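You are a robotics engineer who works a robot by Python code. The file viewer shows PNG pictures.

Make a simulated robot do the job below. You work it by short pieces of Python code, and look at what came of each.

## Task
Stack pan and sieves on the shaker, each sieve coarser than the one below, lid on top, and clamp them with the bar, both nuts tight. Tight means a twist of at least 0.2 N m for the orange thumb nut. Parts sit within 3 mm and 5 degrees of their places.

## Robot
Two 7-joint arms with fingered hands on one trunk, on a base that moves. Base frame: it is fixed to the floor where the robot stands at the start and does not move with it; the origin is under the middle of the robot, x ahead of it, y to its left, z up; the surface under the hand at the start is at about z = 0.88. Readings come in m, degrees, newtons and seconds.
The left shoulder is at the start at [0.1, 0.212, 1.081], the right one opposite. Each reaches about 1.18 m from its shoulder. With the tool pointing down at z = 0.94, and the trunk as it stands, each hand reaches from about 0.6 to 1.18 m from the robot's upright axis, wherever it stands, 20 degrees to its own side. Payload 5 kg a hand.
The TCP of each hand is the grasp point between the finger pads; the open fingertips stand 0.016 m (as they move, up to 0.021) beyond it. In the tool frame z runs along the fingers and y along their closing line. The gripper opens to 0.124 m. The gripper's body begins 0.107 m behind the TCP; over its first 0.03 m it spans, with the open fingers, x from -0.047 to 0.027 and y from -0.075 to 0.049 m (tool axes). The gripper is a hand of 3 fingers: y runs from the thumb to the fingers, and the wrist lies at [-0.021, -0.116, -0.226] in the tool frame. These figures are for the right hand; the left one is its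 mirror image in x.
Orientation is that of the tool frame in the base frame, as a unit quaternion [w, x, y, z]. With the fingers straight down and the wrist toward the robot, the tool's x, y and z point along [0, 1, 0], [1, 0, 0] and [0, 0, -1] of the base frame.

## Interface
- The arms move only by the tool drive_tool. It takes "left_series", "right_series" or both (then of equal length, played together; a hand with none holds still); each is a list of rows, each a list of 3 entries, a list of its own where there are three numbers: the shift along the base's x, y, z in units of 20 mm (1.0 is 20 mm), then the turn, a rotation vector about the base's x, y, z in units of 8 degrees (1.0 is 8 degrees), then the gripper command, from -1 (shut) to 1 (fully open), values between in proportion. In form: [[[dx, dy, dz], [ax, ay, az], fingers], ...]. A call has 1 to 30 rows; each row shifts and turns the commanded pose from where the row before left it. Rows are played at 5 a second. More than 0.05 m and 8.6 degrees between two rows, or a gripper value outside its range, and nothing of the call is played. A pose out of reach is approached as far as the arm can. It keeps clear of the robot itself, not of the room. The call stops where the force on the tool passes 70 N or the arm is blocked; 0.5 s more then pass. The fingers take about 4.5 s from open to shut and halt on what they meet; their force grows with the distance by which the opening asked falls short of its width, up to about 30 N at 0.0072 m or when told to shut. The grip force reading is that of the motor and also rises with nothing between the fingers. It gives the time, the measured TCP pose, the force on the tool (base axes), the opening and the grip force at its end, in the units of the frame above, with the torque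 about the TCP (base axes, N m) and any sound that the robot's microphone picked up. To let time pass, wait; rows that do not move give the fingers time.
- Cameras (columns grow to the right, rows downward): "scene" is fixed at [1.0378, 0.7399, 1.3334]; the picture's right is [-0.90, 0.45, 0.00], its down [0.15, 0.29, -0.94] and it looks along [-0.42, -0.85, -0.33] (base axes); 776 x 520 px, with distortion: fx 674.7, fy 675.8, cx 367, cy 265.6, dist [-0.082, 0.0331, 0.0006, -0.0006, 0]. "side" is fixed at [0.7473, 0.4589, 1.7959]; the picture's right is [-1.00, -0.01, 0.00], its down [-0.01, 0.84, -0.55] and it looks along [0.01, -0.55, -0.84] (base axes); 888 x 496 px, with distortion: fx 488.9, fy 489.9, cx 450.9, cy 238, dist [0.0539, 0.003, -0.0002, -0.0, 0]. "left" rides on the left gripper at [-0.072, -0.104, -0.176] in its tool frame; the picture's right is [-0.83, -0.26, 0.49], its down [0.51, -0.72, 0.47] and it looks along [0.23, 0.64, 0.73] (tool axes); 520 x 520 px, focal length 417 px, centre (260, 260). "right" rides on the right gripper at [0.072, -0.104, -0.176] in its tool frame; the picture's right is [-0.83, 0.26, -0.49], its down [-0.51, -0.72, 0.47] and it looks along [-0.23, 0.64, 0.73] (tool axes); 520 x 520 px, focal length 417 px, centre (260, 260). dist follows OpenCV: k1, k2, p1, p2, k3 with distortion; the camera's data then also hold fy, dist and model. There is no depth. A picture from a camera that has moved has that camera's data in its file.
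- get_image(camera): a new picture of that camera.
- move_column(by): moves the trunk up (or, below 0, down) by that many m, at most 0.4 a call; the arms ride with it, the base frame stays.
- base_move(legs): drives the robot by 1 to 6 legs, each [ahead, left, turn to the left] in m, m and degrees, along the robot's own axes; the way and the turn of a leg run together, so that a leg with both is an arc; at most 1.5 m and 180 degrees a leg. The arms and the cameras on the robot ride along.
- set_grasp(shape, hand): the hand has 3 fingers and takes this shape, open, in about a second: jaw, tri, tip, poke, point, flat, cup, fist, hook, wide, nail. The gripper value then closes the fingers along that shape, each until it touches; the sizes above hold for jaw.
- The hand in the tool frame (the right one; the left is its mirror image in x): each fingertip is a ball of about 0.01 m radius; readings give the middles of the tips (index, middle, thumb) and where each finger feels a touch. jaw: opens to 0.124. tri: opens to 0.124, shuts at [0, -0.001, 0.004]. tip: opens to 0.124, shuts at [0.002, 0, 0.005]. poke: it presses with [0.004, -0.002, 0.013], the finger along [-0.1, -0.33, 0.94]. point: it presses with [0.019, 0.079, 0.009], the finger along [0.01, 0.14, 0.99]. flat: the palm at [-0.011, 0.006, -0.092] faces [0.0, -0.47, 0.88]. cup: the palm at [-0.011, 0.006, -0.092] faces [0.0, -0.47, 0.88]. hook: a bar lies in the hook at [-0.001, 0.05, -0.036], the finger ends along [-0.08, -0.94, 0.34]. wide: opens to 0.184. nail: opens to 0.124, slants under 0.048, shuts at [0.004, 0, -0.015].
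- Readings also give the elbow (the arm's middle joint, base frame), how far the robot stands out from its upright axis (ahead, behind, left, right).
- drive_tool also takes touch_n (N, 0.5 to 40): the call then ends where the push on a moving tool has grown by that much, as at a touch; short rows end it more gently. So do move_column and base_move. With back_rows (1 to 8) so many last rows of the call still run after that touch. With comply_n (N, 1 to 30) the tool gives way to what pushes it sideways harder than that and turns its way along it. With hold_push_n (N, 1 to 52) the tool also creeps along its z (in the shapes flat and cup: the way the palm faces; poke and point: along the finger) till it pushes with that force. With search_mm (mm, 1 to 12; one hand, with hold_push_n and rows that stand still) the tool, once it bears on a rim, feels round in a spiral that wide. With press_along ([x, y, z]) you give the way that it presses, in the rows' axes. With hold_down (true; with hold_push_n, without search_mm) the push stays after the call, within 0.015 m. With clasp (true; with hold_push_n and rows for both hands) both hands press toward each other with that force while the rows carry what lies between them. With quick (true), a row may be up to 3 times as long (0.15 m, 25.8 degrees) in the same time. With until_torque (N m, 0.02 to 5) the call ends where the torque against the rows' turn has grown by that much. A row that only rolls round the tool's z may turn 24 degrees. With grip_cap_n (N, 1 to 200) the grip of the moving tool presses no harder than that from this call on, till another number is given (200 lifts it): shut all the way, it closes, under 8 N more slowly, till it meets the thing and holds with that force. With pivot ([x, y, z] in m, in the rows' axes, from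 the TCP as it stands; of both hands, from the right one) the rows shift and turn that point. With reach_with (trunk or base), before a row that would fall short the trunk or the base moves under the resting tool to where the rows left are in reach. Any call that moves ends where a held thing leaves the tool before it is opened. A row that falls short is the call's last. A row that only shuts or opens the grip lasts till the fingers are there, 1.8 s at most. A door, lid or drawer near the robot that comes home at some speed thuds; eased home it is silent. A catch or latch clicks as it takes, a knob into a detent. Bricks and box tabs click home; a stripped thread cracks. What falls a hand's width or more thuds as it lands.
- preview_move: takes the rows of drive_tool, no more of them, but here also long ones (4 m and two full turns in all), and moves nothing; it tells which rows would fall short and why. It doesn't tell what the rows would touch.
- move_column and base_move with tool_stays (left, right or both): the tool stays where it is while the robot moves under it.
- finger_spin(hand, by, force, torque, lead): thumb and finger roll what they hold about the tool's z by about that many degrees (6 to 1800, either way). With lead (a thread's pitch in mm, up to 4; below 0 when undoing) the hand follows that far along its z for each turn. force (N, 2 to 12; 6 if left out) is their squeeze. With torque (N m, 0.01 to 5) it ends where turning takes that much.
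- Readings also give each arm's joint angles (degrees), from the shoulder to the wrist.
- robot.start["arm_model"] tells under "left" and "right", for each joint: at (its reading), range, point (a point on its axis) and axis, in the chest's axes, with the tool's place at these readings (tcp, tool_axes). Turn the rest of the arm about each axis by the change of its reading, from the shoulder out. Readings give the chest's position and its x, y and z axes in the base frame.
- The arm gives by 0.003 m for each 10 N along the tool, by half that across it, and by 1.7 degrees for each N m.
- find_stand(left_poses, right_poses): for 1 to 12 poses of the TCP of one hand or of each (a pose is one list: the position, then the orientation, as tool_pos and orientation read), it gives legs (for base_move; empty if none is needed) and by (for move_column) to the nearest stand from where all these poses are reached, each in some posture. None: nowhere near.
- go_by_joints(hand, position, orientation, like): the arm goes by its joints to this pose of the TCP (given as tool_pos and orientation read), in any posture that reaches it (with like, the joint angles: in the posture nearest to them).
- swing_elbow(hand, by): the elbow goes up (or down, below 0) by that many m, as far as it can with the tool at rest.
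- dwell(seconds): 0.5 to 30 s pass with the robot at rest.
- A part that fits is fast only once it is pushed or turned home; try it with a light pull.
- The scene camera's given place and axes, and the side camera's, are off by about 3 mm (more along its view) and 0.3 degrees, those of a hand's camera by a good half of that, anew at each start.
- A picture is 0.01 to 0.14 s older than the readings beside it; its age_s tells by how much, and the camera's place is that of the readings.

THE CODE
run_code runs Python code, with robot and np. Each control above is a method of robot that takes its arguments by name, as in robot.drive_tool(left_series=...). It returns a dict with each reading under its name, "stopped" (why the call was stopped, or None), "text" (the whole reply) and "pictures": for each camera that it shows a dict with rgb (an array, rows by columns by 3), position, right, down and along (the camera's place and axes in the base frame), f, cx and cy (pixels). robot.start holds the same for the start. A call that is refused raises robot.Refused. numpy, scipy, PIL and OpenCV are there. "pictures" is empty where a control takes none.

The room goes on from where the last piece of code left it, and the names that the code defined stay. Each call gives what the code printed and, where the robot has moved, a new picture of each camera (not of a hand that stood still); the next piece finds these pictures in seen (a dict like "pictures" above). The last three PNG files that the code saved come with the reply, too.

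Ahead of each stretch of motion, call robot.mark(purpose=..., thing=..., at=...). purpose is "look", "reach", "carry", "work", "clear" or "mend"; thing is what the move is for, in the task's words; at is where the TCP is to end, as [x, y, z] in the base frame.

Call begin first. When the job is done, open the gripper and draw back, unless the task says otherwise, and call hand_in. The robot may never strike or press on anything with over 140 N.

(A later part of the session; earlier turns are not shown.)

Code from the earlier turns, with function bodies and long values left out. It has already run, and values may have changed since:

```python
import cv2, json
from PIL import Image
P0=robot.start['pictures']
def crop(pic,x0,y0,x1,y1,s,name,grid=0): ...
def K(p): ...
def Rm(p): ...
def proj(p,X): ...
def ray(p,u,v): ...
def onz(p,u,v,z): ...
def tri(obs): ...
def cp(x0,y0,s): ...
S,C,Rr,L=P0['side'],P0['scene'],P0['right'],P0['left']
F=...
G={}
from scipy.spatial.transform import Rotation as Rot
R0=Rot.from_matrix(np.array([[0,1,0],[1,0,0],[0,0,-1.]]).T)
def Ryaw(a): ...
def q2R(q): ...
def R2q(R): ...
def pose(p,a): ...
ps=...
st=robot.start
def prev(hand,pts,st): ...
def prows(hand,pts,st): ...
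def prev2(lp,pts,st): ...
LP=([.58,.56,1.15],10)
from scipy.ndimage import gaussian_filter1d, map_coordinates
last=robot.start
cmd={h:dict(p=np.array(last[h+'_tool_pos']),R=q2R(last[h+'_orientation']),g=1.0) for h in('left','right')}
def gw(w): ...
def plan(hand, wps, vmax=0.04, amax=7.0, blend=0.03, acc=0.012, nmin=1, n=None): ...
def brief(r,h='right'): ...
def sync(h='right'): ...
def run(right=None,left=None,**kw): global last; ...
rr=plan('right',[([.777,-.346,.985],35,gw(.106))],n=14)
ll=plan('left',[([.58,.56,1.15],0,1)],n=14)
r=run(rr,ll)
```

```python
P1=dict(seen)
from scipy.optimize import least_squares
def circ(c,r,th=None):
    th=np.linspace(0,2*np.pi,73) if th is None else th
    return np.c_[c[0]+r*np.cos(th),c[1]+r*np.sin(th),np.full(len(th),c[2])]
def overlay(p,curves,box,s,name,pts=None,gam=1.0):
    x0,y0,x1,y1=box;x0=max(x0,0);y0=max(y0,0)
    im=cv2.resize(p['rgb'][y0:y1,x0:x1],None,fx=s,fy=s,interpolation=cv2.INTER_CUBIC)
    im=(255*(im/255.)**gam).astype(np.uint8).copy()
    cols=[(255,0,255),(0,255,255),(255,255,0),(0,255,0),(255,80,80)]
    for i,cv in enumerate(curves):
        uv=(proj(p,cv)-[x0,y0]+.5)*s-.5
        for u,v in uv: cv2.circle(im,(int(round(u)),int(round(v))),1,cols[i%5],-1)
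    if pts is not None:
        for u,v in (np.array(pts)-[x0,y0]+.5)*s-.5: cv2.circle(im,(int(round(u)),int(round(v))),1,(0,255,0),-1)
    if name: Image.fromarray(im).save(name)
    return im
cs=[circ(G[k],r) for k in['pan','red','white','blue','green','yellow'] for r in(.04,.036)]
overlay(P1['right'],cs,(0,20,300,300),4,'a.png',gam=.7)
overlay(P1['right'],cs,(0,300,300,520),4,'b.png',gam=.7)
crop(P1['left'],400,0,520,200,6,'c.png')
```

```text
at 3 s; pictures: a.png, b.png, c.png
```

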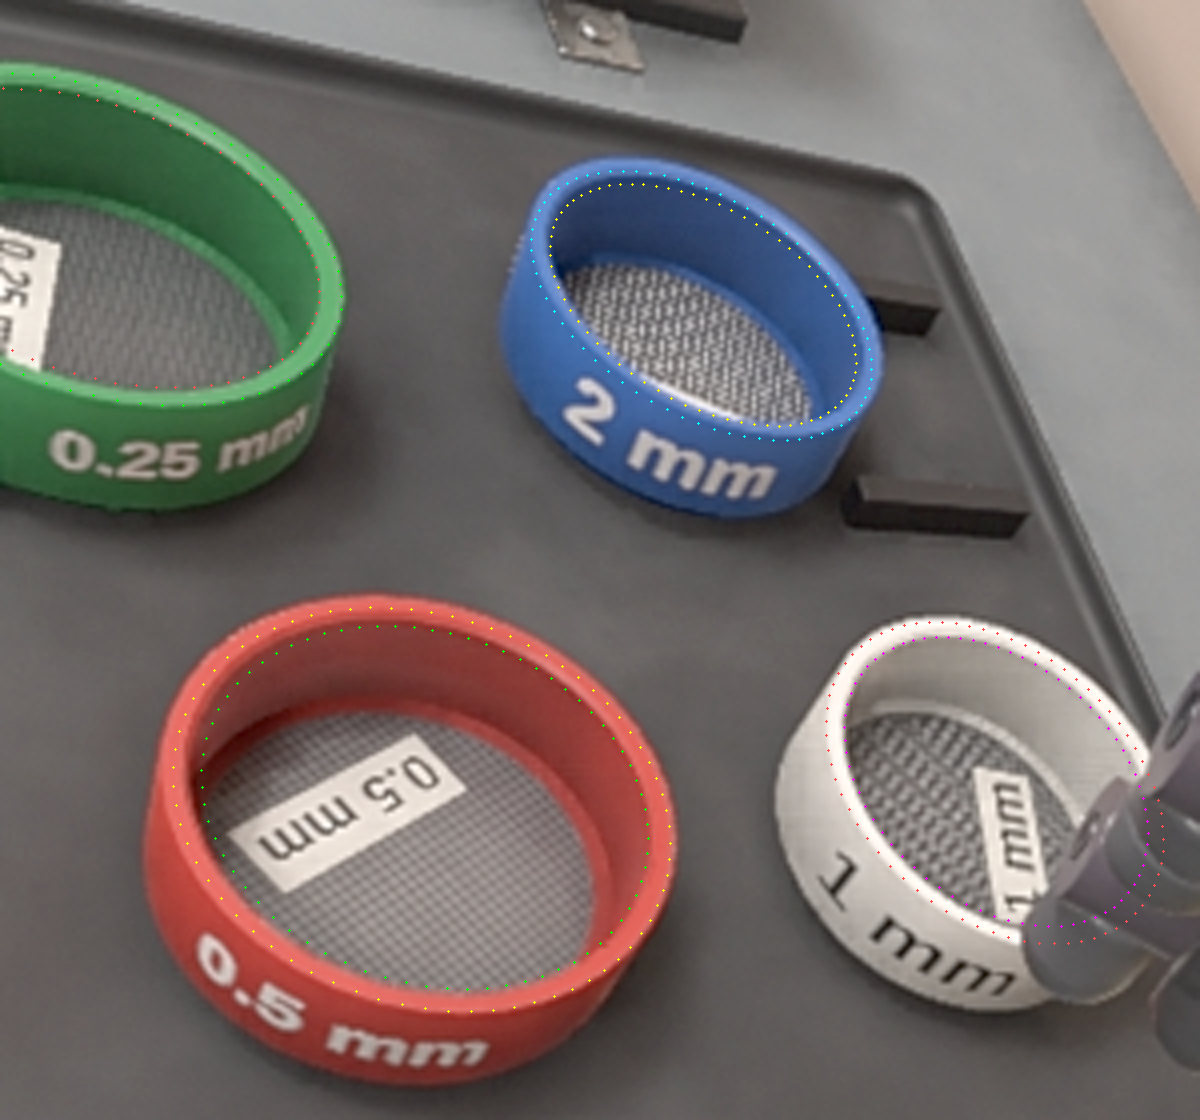

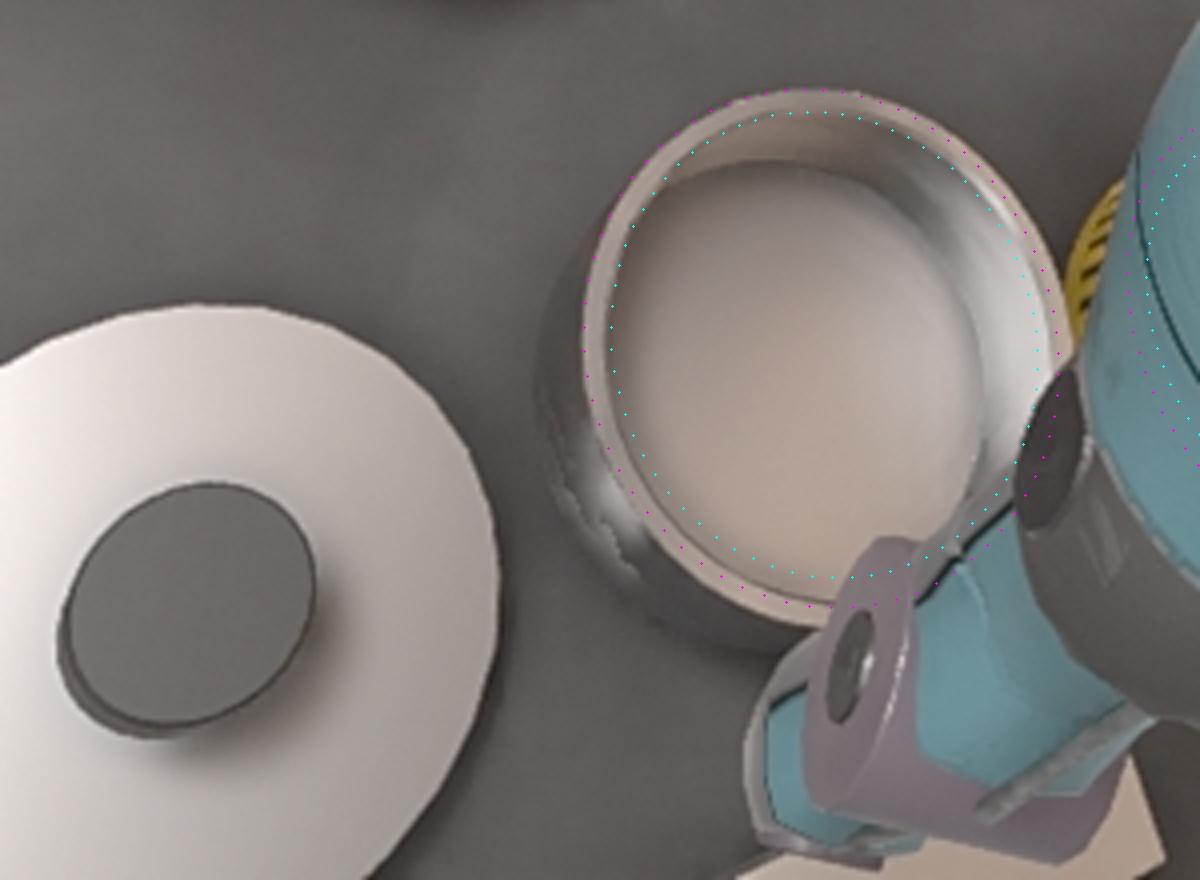

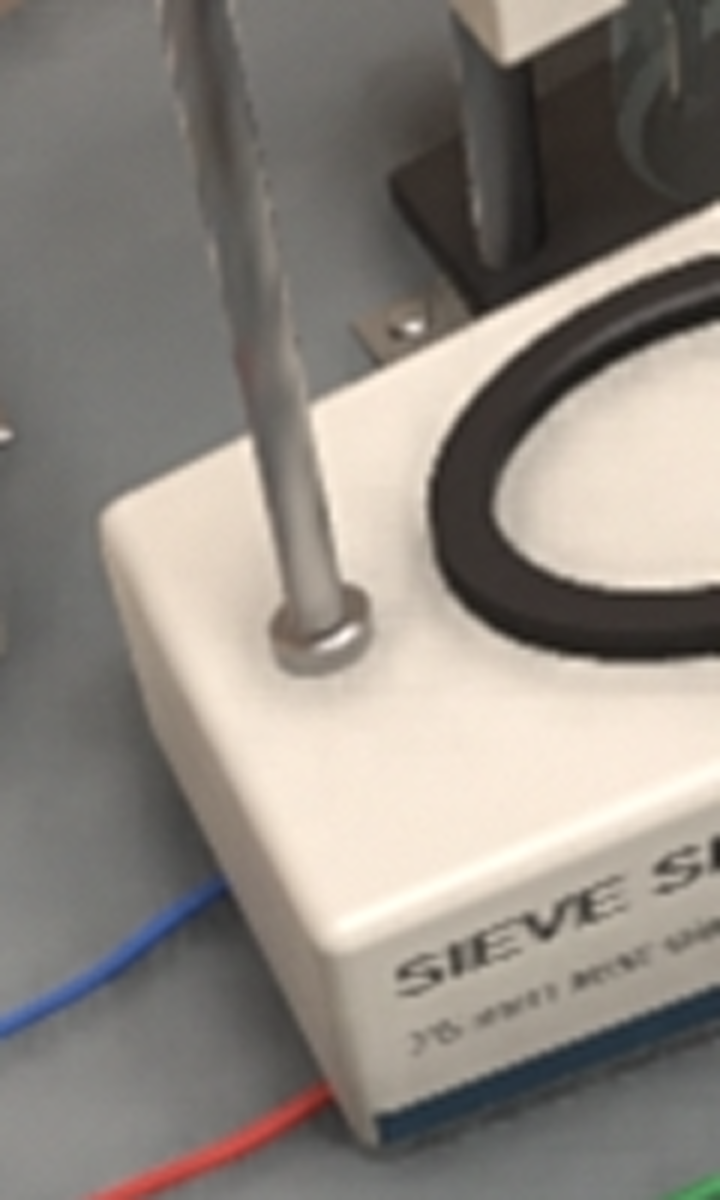

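```python
def samp(im,uv): 
    return map_coordinates(im,[uv[:,1],uv[:,0]],order=1,mode='constant',cval=np.nan)
def gray(p,mode='max'):
    im=p['rgb'].astype(float)
    g={'max':im.max(2),'mean':im.mean(2),'or':im[...,0]-im[...,2]}[mode]
    return cv2.GaussianBlur(g,(0,0),.5)
def polar(p,c,rs,th,mode='max'):
    RR,TT=np.meshgrid(rs,th)
    X=np.c_[(c[0]+RR*np.cos(TT)).ravel(),(c[1]+RR*np.sin(TT)).ravel(),np.full(RR.size,c[2])]
    return samp(gray(p,mode),proj(p,X)).reshape(RR.shape)
def rimpts(p,c,r=.03975,w=.0035,win=.004,kind='ridge',arc=None,mode='max',thr=6,fitr=False,its=3):
    c=np.array(c,float);th=np.linspace(0,2*np.pi,90,endpoint=False);d=.0001
    if arc is not None:
        a0=np.arctan2(c[1]-p['position'][1],c[0]-p['position'][0])+(np.pi if arc[0]=='near' else 0)
        th=a0+np.radians(np.linspace(-arc[1],arc[1],50))
    for it in range(its):
        rs=np.arange(r-win-2*w,r+win+2*w,d);I=polar(p,c,rs,th,mode)
        g=gaussian_filter1d(I,3,axis=1,order=1)*10
        k=int(round(w/2/d))
        if kind=='ridge':
            a=np.roll(g,k,1);b=-np.roll(g,-k,1);sco=np.sqrt(np.clip(a,0,None)*np.clip(b,0,None))
        else: sco={'up':g,'down':-g,'abs':abs(g)}[kind].copy()
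        sco[:,abs(rs-r)>win]=0;sco=np.nan_to_num(sco)
        j=sco.argmax(1);ok=sco.max(1)>thr
        X=np.c_[c[0]+rs[j]*np.cos(th),c[1]+rs[j]*np.sin(th),np.full(len(th),c[2])][ok]
        if len(X)<8: return None,None,None
        f=lambda q:np.hypot(X[:,0]-q[0],X[:,1]-q[1])-(q[2] if fitr else r)
        q=least_squares(f,np.r_[c[:2],r],loss='cauchy',f_scale=.0004).x;c[:2]=q[:2];res=f(q)
        if fitr:r=q[2]
        win=max(win*.55,.0012)
    X=X[abs(res)<.0007]
    return proj(p,X),c,r
VIEWS={'S0':('side',S),'C0':('scene',C),'R0':('right',Rr),'L0':('left',L),'R1':('right',P1['right']),'L1':('left',P1['left'])}
OBS=[]
for k,vs in {'pan':'S0 C0 R0 R1','red':'S0 C0 R0 R1','white':'S0 C0 R0 R1','blue':'S0 R1','green':'S0 C0 R1','yellow':'S0 C0 R0'}.items():
    for v in vs.split():
        uv,c,r=rimpts(VIEWS[v][1],np.r_[G[k][:2],.917],thr=2.5,win=.006 if v=='C0' else .004,fitr=True)
        print(k,v,None if uv is None else len(uv),c,r)
        if uv is not None: OBS.append((v,k,uv))
for v,box,s,n in[('S0',(370,120,510,280),6,'a.png'),('C0',(135,265,320,385),6,'b.png'),('R1',(0,20,300,480),2,'c.png')]:
    overlay(VIEWS[v][1],[],box,s,n,pts=np.vstack([o[2] for o in OBS if o[0]==v]))
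```

```text
pan S0 50 [ 0.7795 -0.3461  0.917 ] 0.038308290262496006
pan C0 40 [ 0.7766 -0.3392  0.917 ] 0.03844151510111919
pan R0 79 [ 0.7789 -0.3475  0.917 ] 0.03969336176768954
pan R1 61 [ 0.7768 -0.3477  0.917 ] 0.03984502196809828
red S0 59 [ 0.7759 -0.2192  0.917 ] 0.038819544352410806
red C0 74 [ 0.7725 -0.2137  0.917 ] 0.03848922405945172
red R0 43 [ 0.7755 -0.2194  0.917 ] 0.03891339116415081
red R1 90 [ 0.7731 -0.2183  0.917 ] 0.039396741381708546
white S0 74 [ 0.8891 -0.2489  0.917 ] 0.03898005254933312
white C0 72 [ 0.8848 -0.2424  0.917 ] 0.038487099672612185
white R0 88 [ 0.8896 -0.2484  0.917 ] 0.0391946686378423
white R1 63 [ 0.8881 -0.2477  0.917 ] 0.03940832569725756
blue S0 72 [ 0.8955 -0.1166  0.917 ] 0.03871586415566443
blue R1 78 [ 0.8942 -0.1135  0.917 ] 0.03939776644861663
green S0 73 [ 0.7746 -0.0944  0.917 ] 0.03875500330223421
green C0 74 [ 0.7706 -0.0905  0.917 ] 0.03841626466067565
green R1 53 [ 0.7715 -0.0917  0.917 ] 0.039359043425973725
yellow S0 72 [ 0.8639 -0.3916  0.917 ] 0.03885049948354416
yellow C0 57 [ 0.8599 -0.3839  0.917 ] 0.038592471643651496
yellow R0 90 [ 0.8644 -0.3926  0.917 ] 0.03922849298378115
at 3 s; pictures: a.png, b.png, c.png
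```

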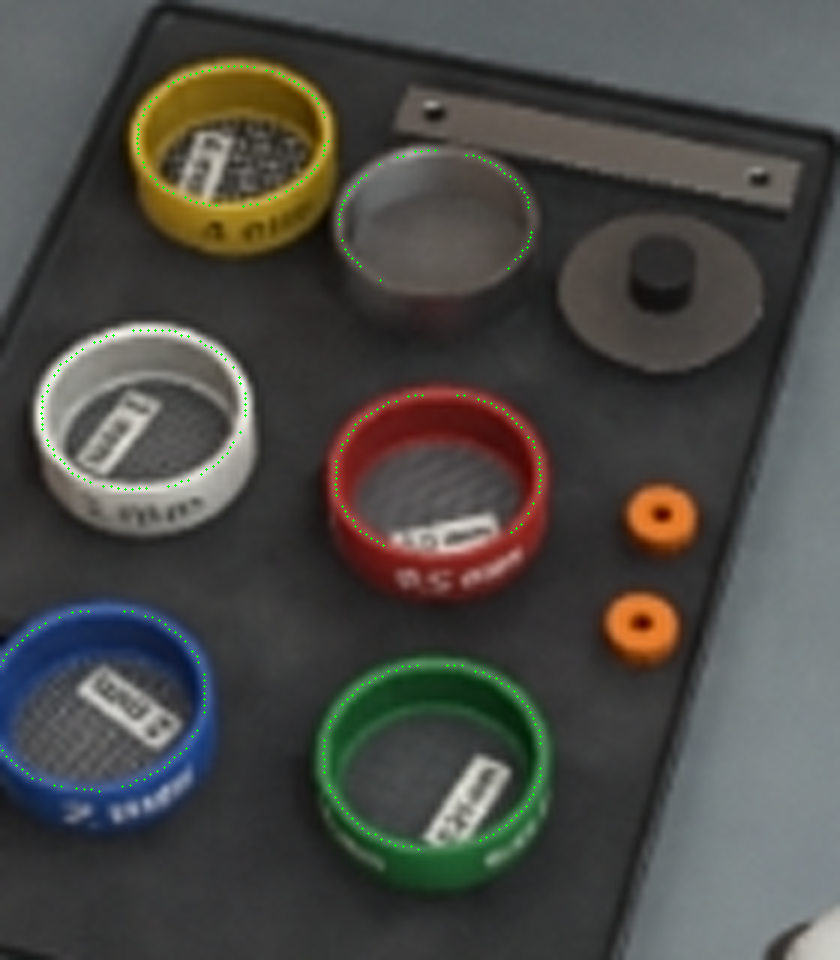

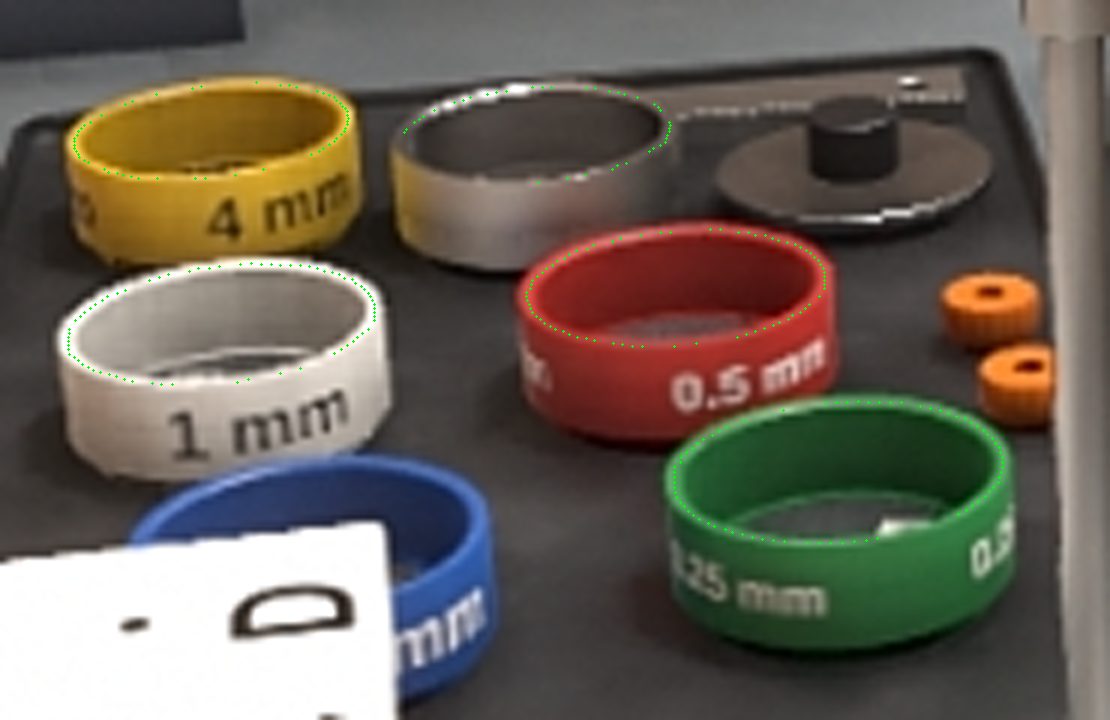

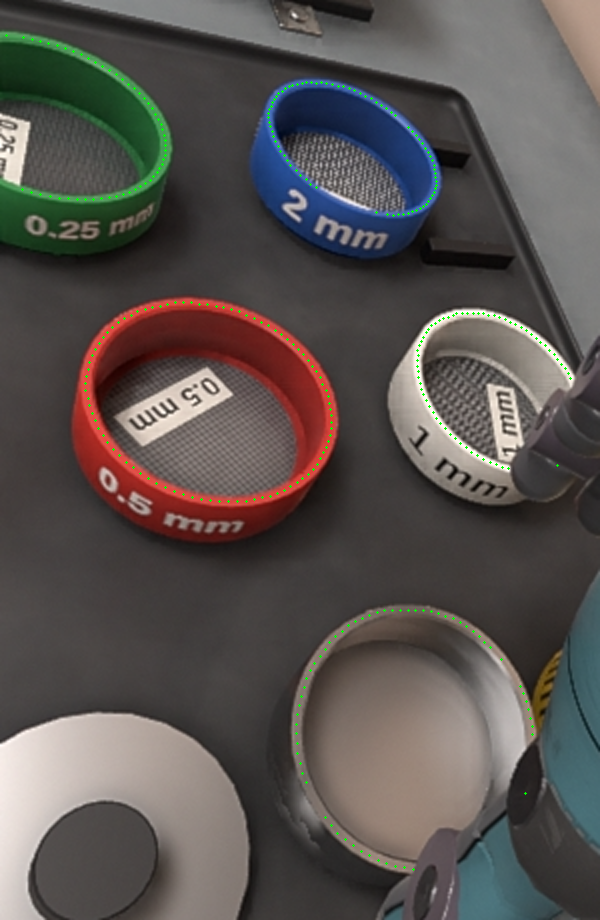

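```python
PO=[]  # point observations (view,name,uv,sigma)
for k,vs in {'pan':'S0 C0 R0 R1','red':'S0 C0 R0 R1','white':'S0 C0 R0 R1','blue':'S0 R1','green':'S0 C0 R1','yellow':'S0 C0 R0'}.items():
    for v in vs.split():
        uv,c,r=rimpts(VIEWS[v][1],np.r_[G[k][:2],.917],thr=2.5,win=.006 if v=='C0' else .004,fitr=True)
        PO.append((v,k,proj(VIEWS[v][1],c)[0],.35 if len(uv)<55 else .2))
for v in['S0','C0','L0']:
    p=VIEWS[v][1]
    u1,c1,r1=rimpts(p,G['ring'],r=.049,kind='up',win=.006,fitr=True,thr=10,its=2)
    u2,c2,r2=rimpts(p,G['ring'],r=.038,kind='down',win=.006,fitr=True,thr=10,its=2)
    print(v,c1,r1,c2,r2)
def blob(p,box,thr=110):
    x0,y0,x1,y1=box;s=8
    g=cv2.resize(p['rgb'][y0:y1,x0:x1].mean(2).astype(np.float32),None,fx=s,fy=s,interpolation=cv2.INTER_CUBIC)
    cs,_=cv2.findContours((g<thr).astype(np.uint8),cv2.RETR_LIST,cv2.CHAIN_APPROX_NONE)
    return np.vstack([(c[::8,0]+.5)/s-.5+[x0,y0] for c in cs if len(c)>200])
def backp(p,uv,z):
    d=np.array(p.get('dist',np.zeros(5)),float)
    n=cv2.undistortPoints(np.array(uv,float).reshape(-1,1,2),K(p),d).reshape(-1,2)
    r=np.c_[n,np.ones(len(n))]@Rm(p);return p['position']+r*((z-p['position'][2])/r[:,2])[:,None]
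def ringres(p,uv,c,ri,ro,h):
    d0=np.linalg.norm(backp(p,uv,c[2]-h/2)[:,:2]-c[:2],axis=1);d1=np.linalg.norm(backp(p,uv,c[2]+h/2)[:,:2]-c[:2],axis=1)
    a=np.minimum(d0,d1)-ro;b=np.maximum(d0,d1)-ri
    return np.where(abs(a)<abs(b),a,b)
for v,box in[('S0',(365,378,432,450)),('C0',(275,430,392,512)),('L0',(240,260,322,345)),('L1',(465,35,520,118))]:
    p=VIEWS[v][1];uv=blob(p,box,125)
    q=least_squares(lambda q:ringres(p,uv,np.r_[q[:2],.9538],*q[2:]),[.836,.258,.039,.049,.004],loss='cauchy',f_scale=.0003).x
    print(v,q);PO.append((v,'ring',proj(p,np.r_[q[:2],.9538])[0],.2 if v!='L1' else .6))
inv={id(S):'S0',id(C):'C0',id(Rr):'R0',id(L):'L0'}
for k in F:
    if k in('pan','red','white','blue','green','yellow','ring'):continue
    for p,u,v in F[k]: PO.append((inv[id(p)],k,np.array([u,v]),.45))
PO.append(('R1','knob',np.array(cp(0,300,4)(193,603)),.5))
PO.append(('L1','postL_base',np.array(cp(400,0,6)(319,616)),.6))
CAM={c:np.zeros(6) for c in('scene','side','right','left')}
def adj(p,x):
    R=Rm(p);R2=Rot.from_rotvec(x[3:]).as_matrix()@R
    return {**p,'position':p['position']+R.T@x[:3],'right':R2[0],'down':R2[1],'along':R2[2]}
def cal(cam,p): return adj(p,CAM[cam])
EXTRA=[]
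def BA(verbose=True):
    names=sorted({o[1] for o in PO});cams=list(CAM);hv=[v for v in VIEWS if VIEWS[v][0] in('left','right')]
    x0=np.r_[np.concatenate([CAM[c] for c in cams]),np.zeros(6*len(hv)),np.concatenate([G[n] for n in names])]
    def un(x):
        cm={c:x[6*i:6*i+6] for i,c in enumerate(cams)};o=24
        vv={v:x[o+6*i:o+6*i+6] for i,v in enumerate(hv)};o+=6*len(hv)
        return cm,vv,{n:x[o+3*i:o+3*i+3] for i,n in enumerate(names)}
    byv={v:[o for o in PO if o[0]==v] for v in VIEWS}
    def f(x,det=False):
        cm,vv,g=un(x);res=[];D={}
        for v,os in byv.items():
            if not os: continue
            p=adj(VIEWS[v][1],cm[VIEWS[v][0]]+vv.get(v,0))
            e=proj(p,[g[o[1]] for o in os])-np.array([o[2] for o in os]);D[v]={o[1]:np.round(a,1).tolist() for o,a in zip(os,e)}
            res.append((e/np.array([o[3] for o in os])[:,None]).ravel())
        for c in cams:
            sg=np.r_[.003,.003,.005,np.radians([.3]*3)] if c in('scene','side') else np.r_[.0018,.0018,.0025,np.radians([.2]*3)]
            res.append(cm[c]/sg)
        for v in hv: res.append(vv[v]/np.r_[[.0003]*3,np.radians([.06]*3)])
        zs=np.array([g[k][2] for k in('red','white','blue','green','yellow')]);res.append((zs-zs.mean())/.0001)
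        for s_ in'RL':
            for a in('top','col'): res.append((g[f'post{s_}_{a}']-g[f'post{s_}_base'])[:2]/.0001)
        for a in('top','col','base'): res.append([(g['postR_'+a][2]-g['postL_'+a][2])/.0001])
        res.append(((g['postR_base']+g['postL_base'])/2-g['ring'])[:2]/.0002)
        res.append([(g['barh1'][2]-g['barh2'][2])/.0001,(g['nut1'][2]-g['nut2'][2])/.0001,(np.linalg.norm(g['barh1']-g['barh2'])-np.linalg.norm(g['postR_top']-g['postL_top']))/.0002])
        for fn in EXTRA: res.append(fn(g))
        return D if det else np.concatenate(res)
    s=least_squares(f,x0,loss='soft_l1',f_scale=2,x_scale=.001);cm,vv,g=un(s.x);CAM.update(cm);G.update(g)
    if verbose:
        for c in cams: print(c,np.round(cm[c][:3]*1e3,1),np.round(np.degrees(cm[c][3:]),2))
        for v in hv: print(v,np.round(vv[v][:3]*1e3,1),np.round(np.degrees(vv[v][3:]),2))
        for n in names: print(n,g[n])
        print('cost',s.cost,len(s.fun))
    return f(s.x,True)
D=BA();print(D)
```

```text
S0 [0.8381 0.2569 0.9538] 0.04843073780728745 [0.8379 0.2571 0.9538] 0.036331216261637225
C0 [0.8345 0.2593 0.9538] 0.051535481126279384 [0.8349 0.2614 0.9538] 0.033288862473182704
L0 [0.8372 0.2586 0.9538] 0.05004475351981879 [0.8363 0.2582 0.9538] 0.035502567479829314
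S0 [0.838  0.257  0.0368 0.0478 0.0064]
C0 [0.8347 0.2603 0.0371 0.0472 0.0076]
L0 [0.8366 0.2583 0.0375 0.0481 0.0065]
L1 [0.837  0.2556 0.0376 0.048  0.0067]
scene [-1.2 -3.1 -2.7] [-0.1   0.01 -0.14]
side [ 1.3 -0.5 -1. ] [-0.12 -0.13  0.07]
right [1.2 0.4 0.6] [ 0.1   0.13 -0.05]
left [1.8 0.3 1.2] [-0.01 -0.12  0.06]
R0 [-0.   0.1 -0.1] [0.02 0.04 0.02]
L0 [ 0. -0.  0.] [-0.01 -0.01  0.01]
R1 [ 0.1 -0.1  0.1] [-0.01 -0.03 -0.03]
L1 [0. 0. 0.] [ 0.01 -0.   -0.01]
barh1 [ 0.6435 -0.3938  0.8983]
barh2 [ 0.7788 -0.4286  0.8983]
blue [ 0.8915 -0.1178  0.9199]
dotD [0.9541 0.0526 0.9915]
green [ 0.7708 -0.0959  0.9199]
knob [ 0.6849 -0.3322  0.916 ]
nut1 [ 0.6869 -0.2152  0.9039]
nut2 [ 0.6952 -0.1645  0.9039]
pan [ 0.7759 -0.3485  0.9196]
postL_base [0.8493 0.3232 0.9576]
postL_col [0.8493 0.3232 1.1358]
postL_top [0.8493 0.3232 1.155 ]
postR_base [0.8197 0.1867 0.9576]
postR_col [0.8196 0.1867 1.1358]
postR_top [0.8197 0.1867 1.155 ]
red [ 0.7722 -0.2209  0.9199]
ring [0.8345 0.2551 0.9544]
white [ 0.8853 -0.2502  0.9199]
yellow [ 0.8601 -0.393   0.9199]
cost 11.953036135771455 183
{'S0': {'pan': [-0.0, -0.1], 'red': [-0.0, -0.1], 'white': [-0.0, -0.0], 'blue': [0.0, -0.0], 'green': [0.1, -0.0], 'yellow': [-0.0, 0.0], 'ring': [0.0, -0.1], 'knob': [0.1, 0.3], 'nut1': [0.1, -0.0], 'nut2': [-0.0, 0.0], 'barh1': [-0.1, 0.1], 'barh2': [-0.1, 0.1], 'postR_top': [-0.1, -0.2], 'postL_top': [0.2, 0.2], 'postR_col': [-0.1, 0.2], 'postL_col': [-0.0, -0.1], 'postR_base': [0.1, 0.4], 'postL_base': [-0.4, 0.1], 'dotD': [0.1, -0.2]}, 'C0': {'pan': [0.1, 0.0], 'red': [-0.0, -0.1], 'white': [-0.0, -0.0], 'green': [-0.0, 0.0], 'yellow': [-0.0, 0.1], 'ring': [-0.0, 0.0], 'knob': [-0.3, 0.0], 'nut1': [-0.0, 0.1], 'nut2': [0.0, -0.1], 'barh1': [0.4, -0.2], 'postR_top': [0.1, 0.0], 'postL_top':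 [0.3, -0.1], 'postR_col': [-0.0, 0.0], 'postL_col': [-0.1, -0.0], 'postR_base': [-0.1, -0.6], 'postL_base': [-0.3, 0.3], 'dotD': [0.1, 0.2]}, 'R0': {'pan': [0.1, 0.1], 'red': [-0.6, -0.1], 'white': [-0.0, -0.0], 'yellow': [0.0, 0.1], 'knob': [0.1, -0.3], 'barh1': [0.2, -0.2], 'barh2': [-0.1, 0.2]}, 'L0': {'ring': [0.1, -0.0], 'postR_top': [-0.2, 0.3], 'postR_col': [0.3, -0.3], 'postR_base': [-0.2, 0.1], 'postL_base': [-0.0, 0.1], 'dotD': [-0.1, -0.2]}, 'R1': {'pan': [-0.0, -0.1], 'red': [0.1, 0.1], 'white': [0.0, 0.0], 'blue': [0.0, -0.0], 'green': [0.0, -0.1], 'knob': [-0.2, 0.1]}, 'L1': {'ring': [-0.1, -0.1], 'postL_base': [0.1, 0.2]}}
at 3 s; pictures: none, as the robot has not moved
```

```python
Sc,Cc=cal('side',P1['side']),cal('scene',P1['scene']);R1c=cal('right',P1['right']);R0c=cal('right',Rr)
for uv in[(524,490),(548,270),(572,100),(578,20)]: print(onz(Sc,*uv,.882))
print(proj(Sc,last['right_elbow']),proj(Cc,last['right_elbow']))
cs=[circ(np.r_[G['red'][:2],z],r) for r,z in[(.041,.9199),(.0375,.9199),(.041,.894)]]
overlay(R1c,cs,(20,155,185,305),6,'a.png',gam=.6)
cs=[circ(np.r_[G['green'][:2],z],r) for r,z in[(.041,.9199),(.0365,.888),(.041,.894)]]
overlay(Cc,cs,(235,320,315,385),12,'b.png',gam=.5)
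tips=q2R(last['right_orientation']).apply(last['right_fingertips'])+last['right_tool_pos']
def ball(p,c,r=.01):
    th=np.linspace(0,2*np.pi,40);d=c-p['position'];d/=np.linalg.norm(d);a=np.cross(d,[0,0,1.]);a/=np.linalg.norm(a);b=np.cross(d,a)
    return c+r*(np.outer(np.cos(th),a)+np.outer(np.sin(th),b))
overlay(Cc,[ball(Cc,t) for t in tips],(160,170,280,290),8,'c.png',gam=.7)
```

```text
[0.624  0.3562 0.882 ]
[ 0.5429 -0.0608  0.882 ]
[ 0.429  -0.5916  0.882 ]
[ 0.3698 -0.9497  0.882 ]
[[600.2885  81.5153]] [[370.2405 213.0443]]
at 3 s; pictures: a.png, b.png, c.png
```

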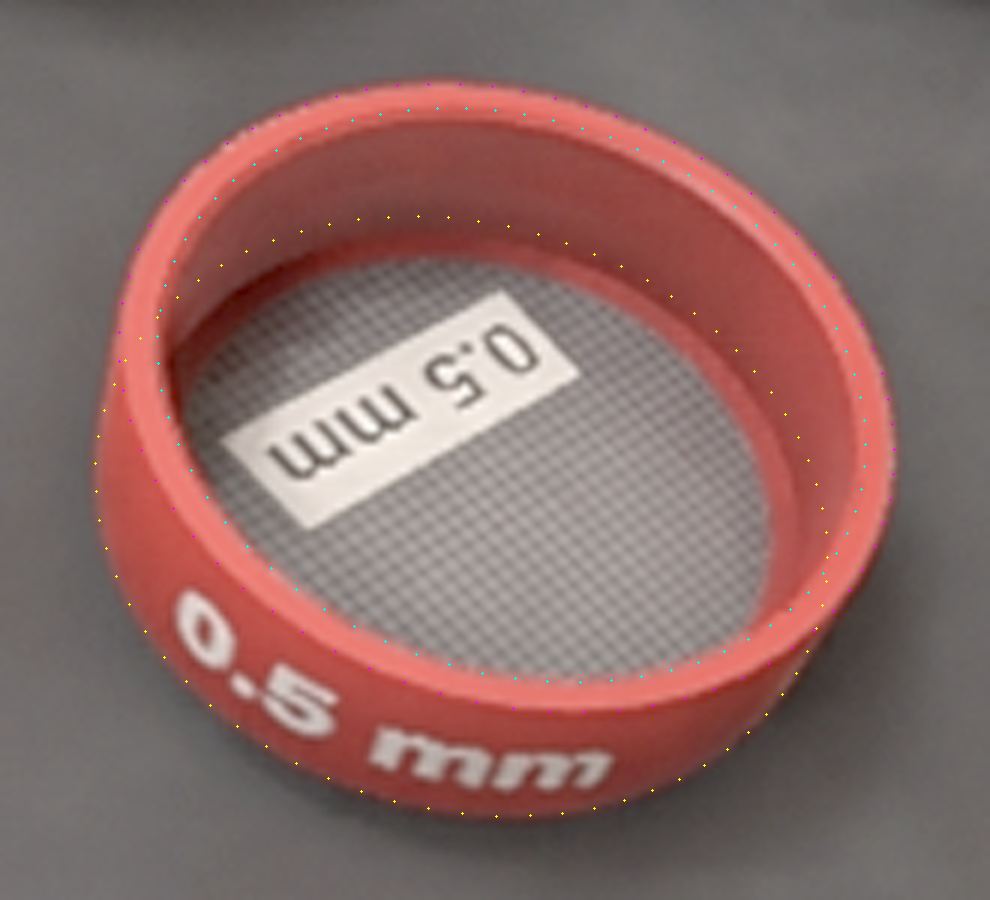

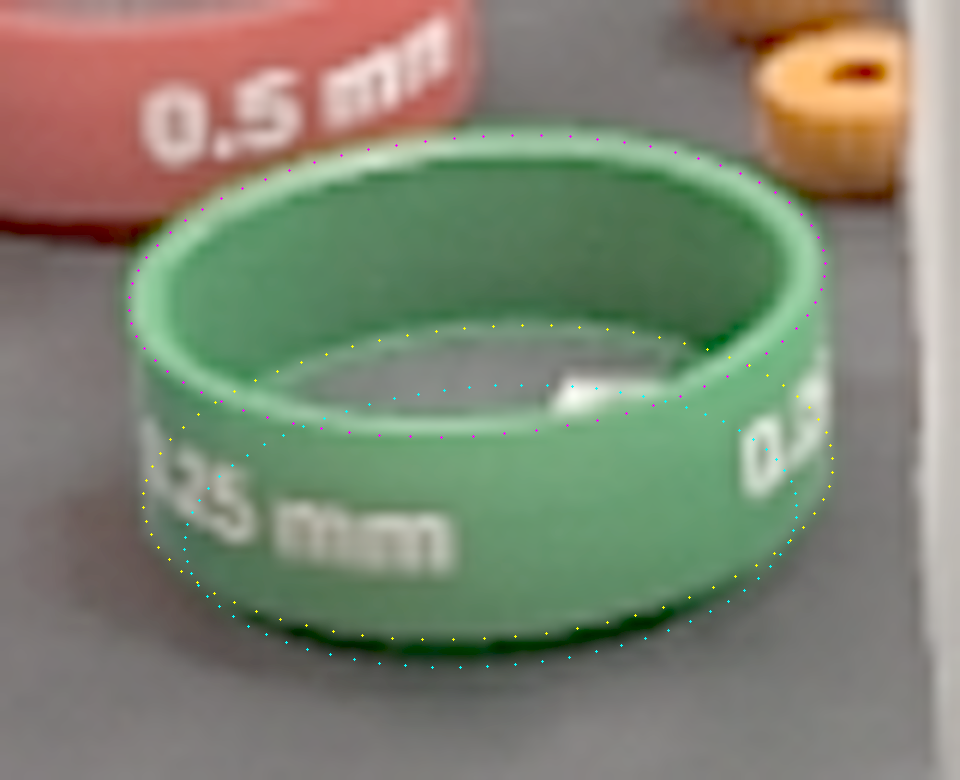

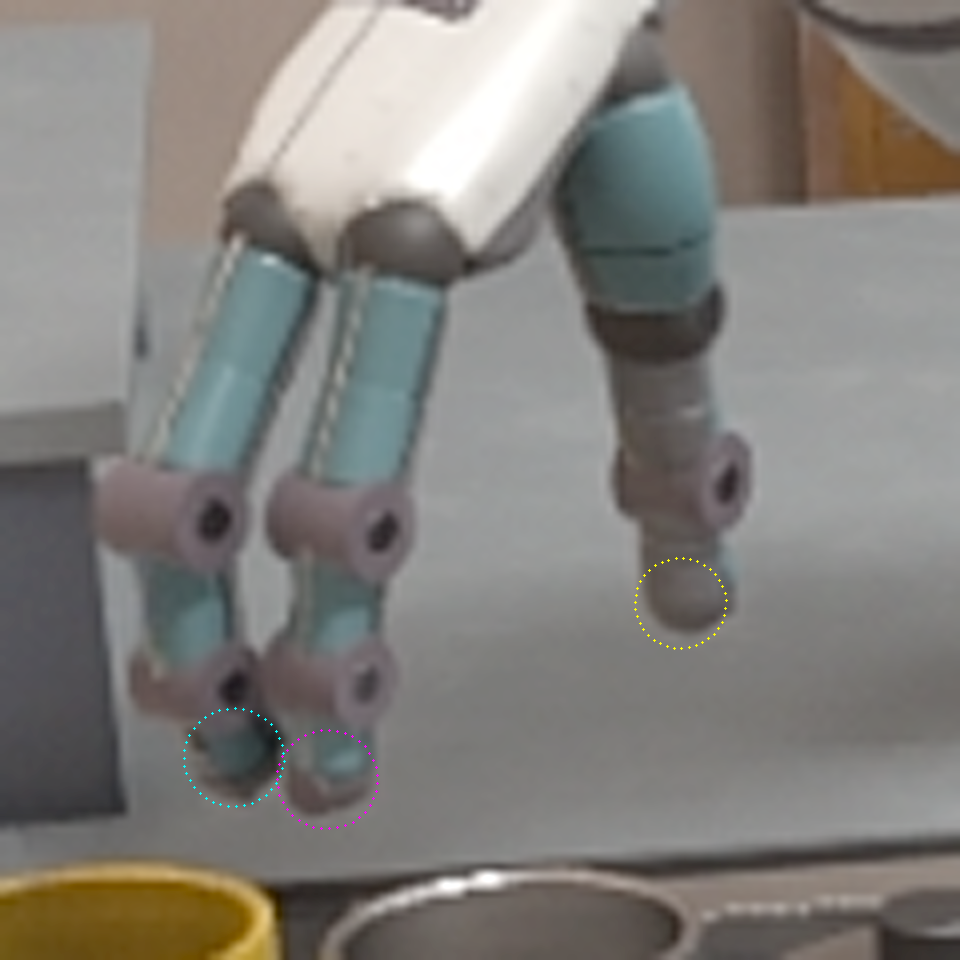

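```python
def brief(r,h='right'):
    R=q2R(r[h+'_orientation']);e=(R*R0.inv()).as_euler('ZYX',degrees=True)
    print('t',r['time_s'],'stop:',r['stopped'],'| pos',r[h+'_tool_pos'],'ypr',np.round(e,2),'F',r[h+'_ft_force'],'T',r[h+'_ft_torque'],'w',r[h+'_gripper_width'],'gf',r[h+'_finger_force'],'elb',r[h+'_elbow'])
    for k in r:
        if k not in robot.start and 'joints allow' not in k: print('   ',k,':',r[k])
tgt=np.r_[G['pan'][:2],.911]+Ryaw(35).apply([.002,0,0])
robot.mark(purpose='reach',thing='pan',at=tgt.tolist())
r=robot.swing_elbow(hand='right',by=0.14);last={**last,**r};brief(r);print(r['right_joint angles'])
sync()
r=run(plan('right',[(tgt,35,gw(.106))],vmax=.025,acc=.008))
if not r['stopped']:
    r=run([[[0,0,0],[0,0,0],gw(.06)],[[0,0,0],[0,0,0],gw(.06)]],grip_cap_n=15)
    print(r['text'])
```

```text
t 5.5 stop: None | pos [0.7772, -0.3481, 0.9848] ypr [34.72  0.15  0.05] F [-0.2, -0.2, 0.5] T [0.01, -0.01, 0.0] w 0.1066 gf 0.0 elb [0.3231, -0.6377, 1.0927]
[126.6, 66.7, -74.7, 100.1, 93.5, -68.4, -0.9]
t 7.3 stop: None | pos [0.7747, -0.3451, 0.9121] ypr [35.13  0.15  0.05] F [0.3, 0.5, 0.8] T [0.01, 0.0, 0.02] w 0.1066 gf 0.1 elb [0.313, -0.6434, 1.0693]
t 8.7 stop: None | pos [0.7748, -0.3451, 0.9122] ypr [35.13  0.15  0.05] F [0.4, 0.5, 0.2] T [0.02, -0.03, 0.0] w 0.0754 gf 14.9 elb [0.313, -0.6434, 1.0693]
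    left_mean force : [-0.04, -0.03, 0.0]
    right_mean force : [-0.18, 0.0, 0.12]
    right_touch : [[0.0069, 0.0387, 0.0048], [-0.0136, 0.0395, 0.0058], [-0.0017, -0.0399, 0.004]]
time_s: 8.7
left_tool_pos: [0.58, 0.5593, 1.1502]
left_orientation: [0.0, 0.707, 0.707, 0.001]
left_ft_force: [-0.8, 0.3, -0.6]
left_mean force: [-0.04, -0.03, 0.0]
left_ft_torque: [0.0, 0.0, 0.01]
left_gripper_width: 0.1238
left_finger_force: 0.1
left_shape: jaw
left_fingertips: [[-0.0088, 0.0715, 0.0034], [0.0158, 0.0703, 0.0053], [0.0001, -0.0724, 0.0017]]
left_joint angles: [125.5, 89.7, -50.2, 108.7, 90.5, -92.0, 18.9]
left_elbow: [0.1327, 0.6914, 1.1059]
right_tool_pos: [0.7748, -0.3451, 0.9122]
right_orientation: [-0.001, 0.461, 0.888, -0.001]
right_ft_force: [0.4, 0.5, 0.2]
right_mean force: [-0.18, 0.0, 0.12]
right_ft_torque: [0.02, -0.03, 0.0]
right_gripper_width: 0.0754
right_finger_force: 14.9
right_shape: jaw
right_fingertips: [[0.007, 0.0459, 0.005], [-0.0162, 0.0476, 0.0046], [0.0006, -0.0468, 0.0038]]
right_touch: [[0.0069, 0.0387, 0.0048], [-0.0136, 0.0395, 0.0058], [-0.0017, -0.0399, 0.004]]
right_joint angles: [121.0, 68.1, -76.8, 102.3, 90.8, -61.6, -1.5]
right_elbow: [0.313, -0.6434, 1.0693]
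right joints allow a turn about the tool's z of: [170.0, -160.0]
trunk travel left (down, up): [-0.27, 0.294]
robot x, y, heading: [-0.002, 0.0005, -0.2]
stands out: [0.862, 0.298, 0.763, 0.727]
chest position: [0.0833, -0.0002, 1.0936]
chest axes: [[0.8055, 0.0, -0.5926], [0.0, 1.0, 0.0], [0.5926, 0.0001, 0.8055]]
at 9 s; pictures: scene, right, side
```

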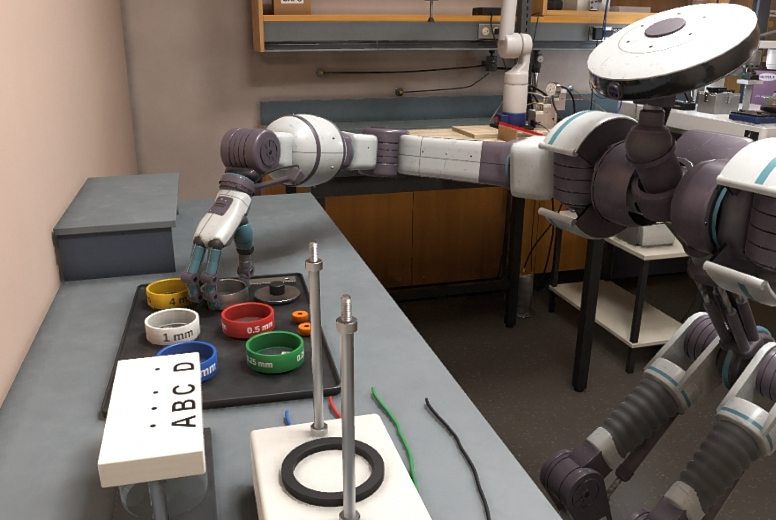

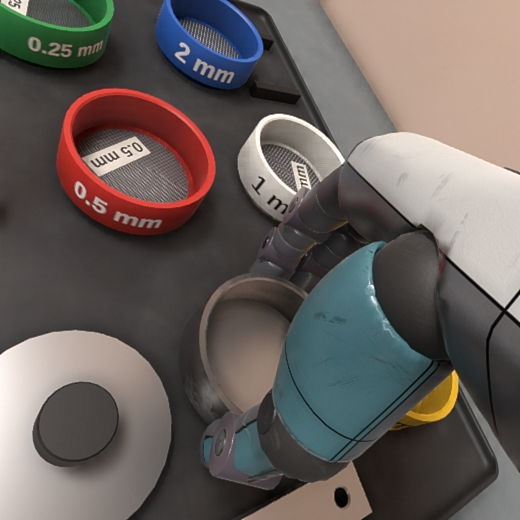

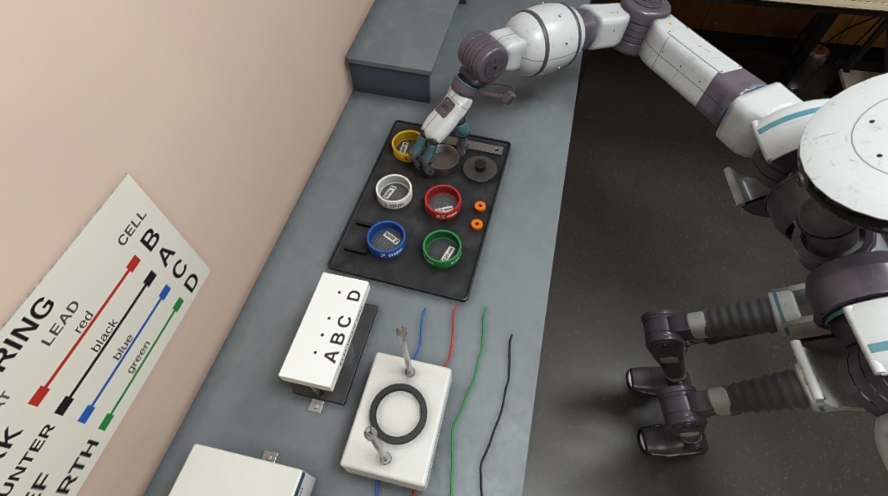

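```python
P2=dict(seen);st2=dict(last)
def addview(name,pic,keys,cam='right',minpts=45):
    VIEWS[name]=(cam,pic);p=cal(cam,pic)
    for k in keys:
        uv,c,r=rimpts(p,G[k],r=.039,thr=2.5,win=.003,fitr=True)
        if uv is None: print(k,'none');continue
        print(name,k,len(uv),np.round((c-G[k])*1e3,1),round(r,4))
        if len(uv)>=minpts: PO.append((name,k,proj(p,c)[0],.4 if len(uv)<55 else .2))
addview('R2',P2['right'],['red','white','blue','green'])
YS=-12.2
U=np.array([np.cos(np.radians(YS)),np.sin(np.radians(YS)),0]);V=np.array([-U[1],U[0],0]);Z=np.array([0,0,1.])
def sh(u,v,z): return np.r_[G['ring'][:2],z]+u*U+v*V
sync();g=cmd['right']['g'];p=cmd['right']['p']
end=sh(0,.002,.997)
rows=plan('right',[(p+[0,0,.075],35,g),(sh(-.11,-.16,1.015),YS,g),(sh(-.105,.002,1.015),YS,g),(end,YS,g)],vmax=.045,blend=[.035,.1,.06])
print(len(rows))
robot.mark(purpose='carry',thing='pan',at=sh(0,.002,.976).tolist())
r=run(rows);print(r['right_joint angles'])
```

```text
R2 red 86 [0.2 0.7 0. ] 0.0391
R2 white 60 [1.  0.8 0. ] 0.0389
R2 blue 63 [1.  0.9 0. ] 0.0387
R2 green 29 [0.6 0.6 0. ] 0.0382
22
t 13.6 stop: None | pos [0.8362, 0.2572, 0.9969] ypr [-11.93  -0.25  -0.06] F [0.0, 0.4, -1.1] T [0.0, 0.0, -0.03] w 0.0729 gf 14.9 elb [0.5638, -0.1526, 1.184]
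    right_touch : [[0.0067, 0.0378, 0.0053], [-0.0141, 0.0396, 0.0051], [-0.002, -0.0402, 0.0045]]
[139.0, -2.6, -89.7, 71.6, 64.8, -90.8, 85.0]
at 14 s; pictures: scene, right, side
```

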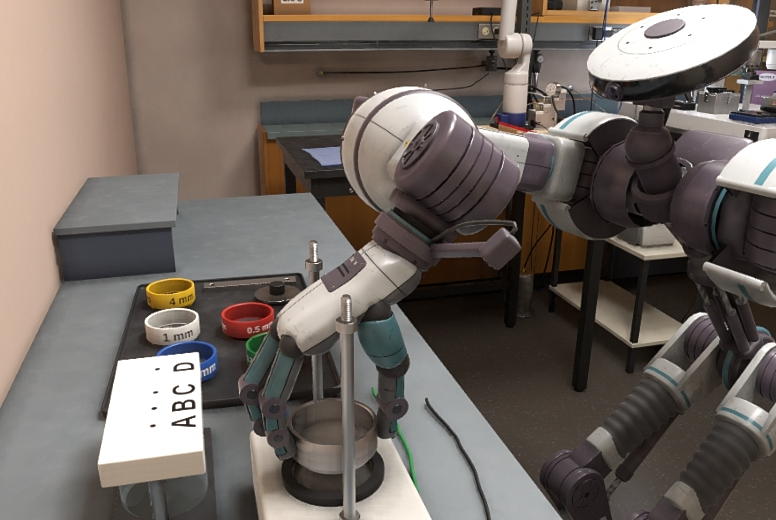

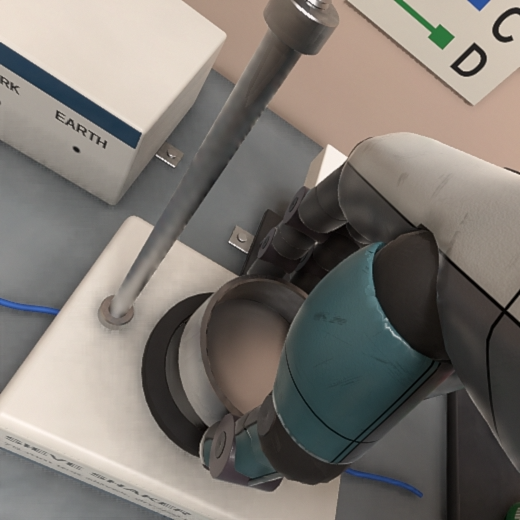

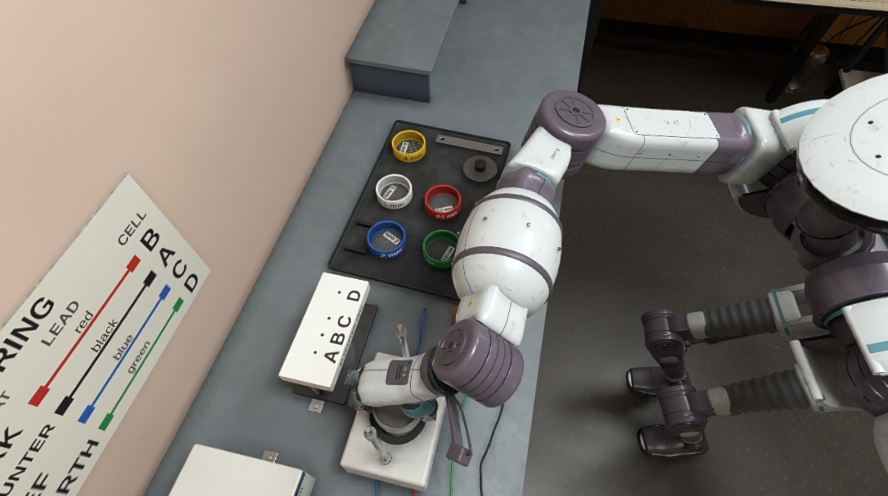

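```python
P3=dict(seen);st3=dict(last)
Cc,Rc,Sc=cal('scene',P3['scene']),cal('right',P3['right']),cal('side',P3['side'])
c0=np.array(last['right_tool_pos'])+Ryaw(YS).apply([-.002,0,-.007])
cs=[circ(c0,.041),circ(c0,.0375),circ(c0-[0,0,.026],.041),circ(G['ring']+[0,0,.0033],.048),circ(G['ring']+[0,0,.0033],.0375),circ(G['ring']-[0,0,.0033],.048),circ(G['postL_base'],.008),circ(G['postL_col'],.008)]
overlay(Cc,cs,(270,385,400,515),8,'a.png',gam=.6)
overlay(Rc,cs,(90,250,330,480),5,'b.png',gam=.6)
overlay(Rc,cs,(230,0,370,110),5,'c.png',gam=.6)
```

```text
at 14 s; pictures: a.png, b.png, c.png
```

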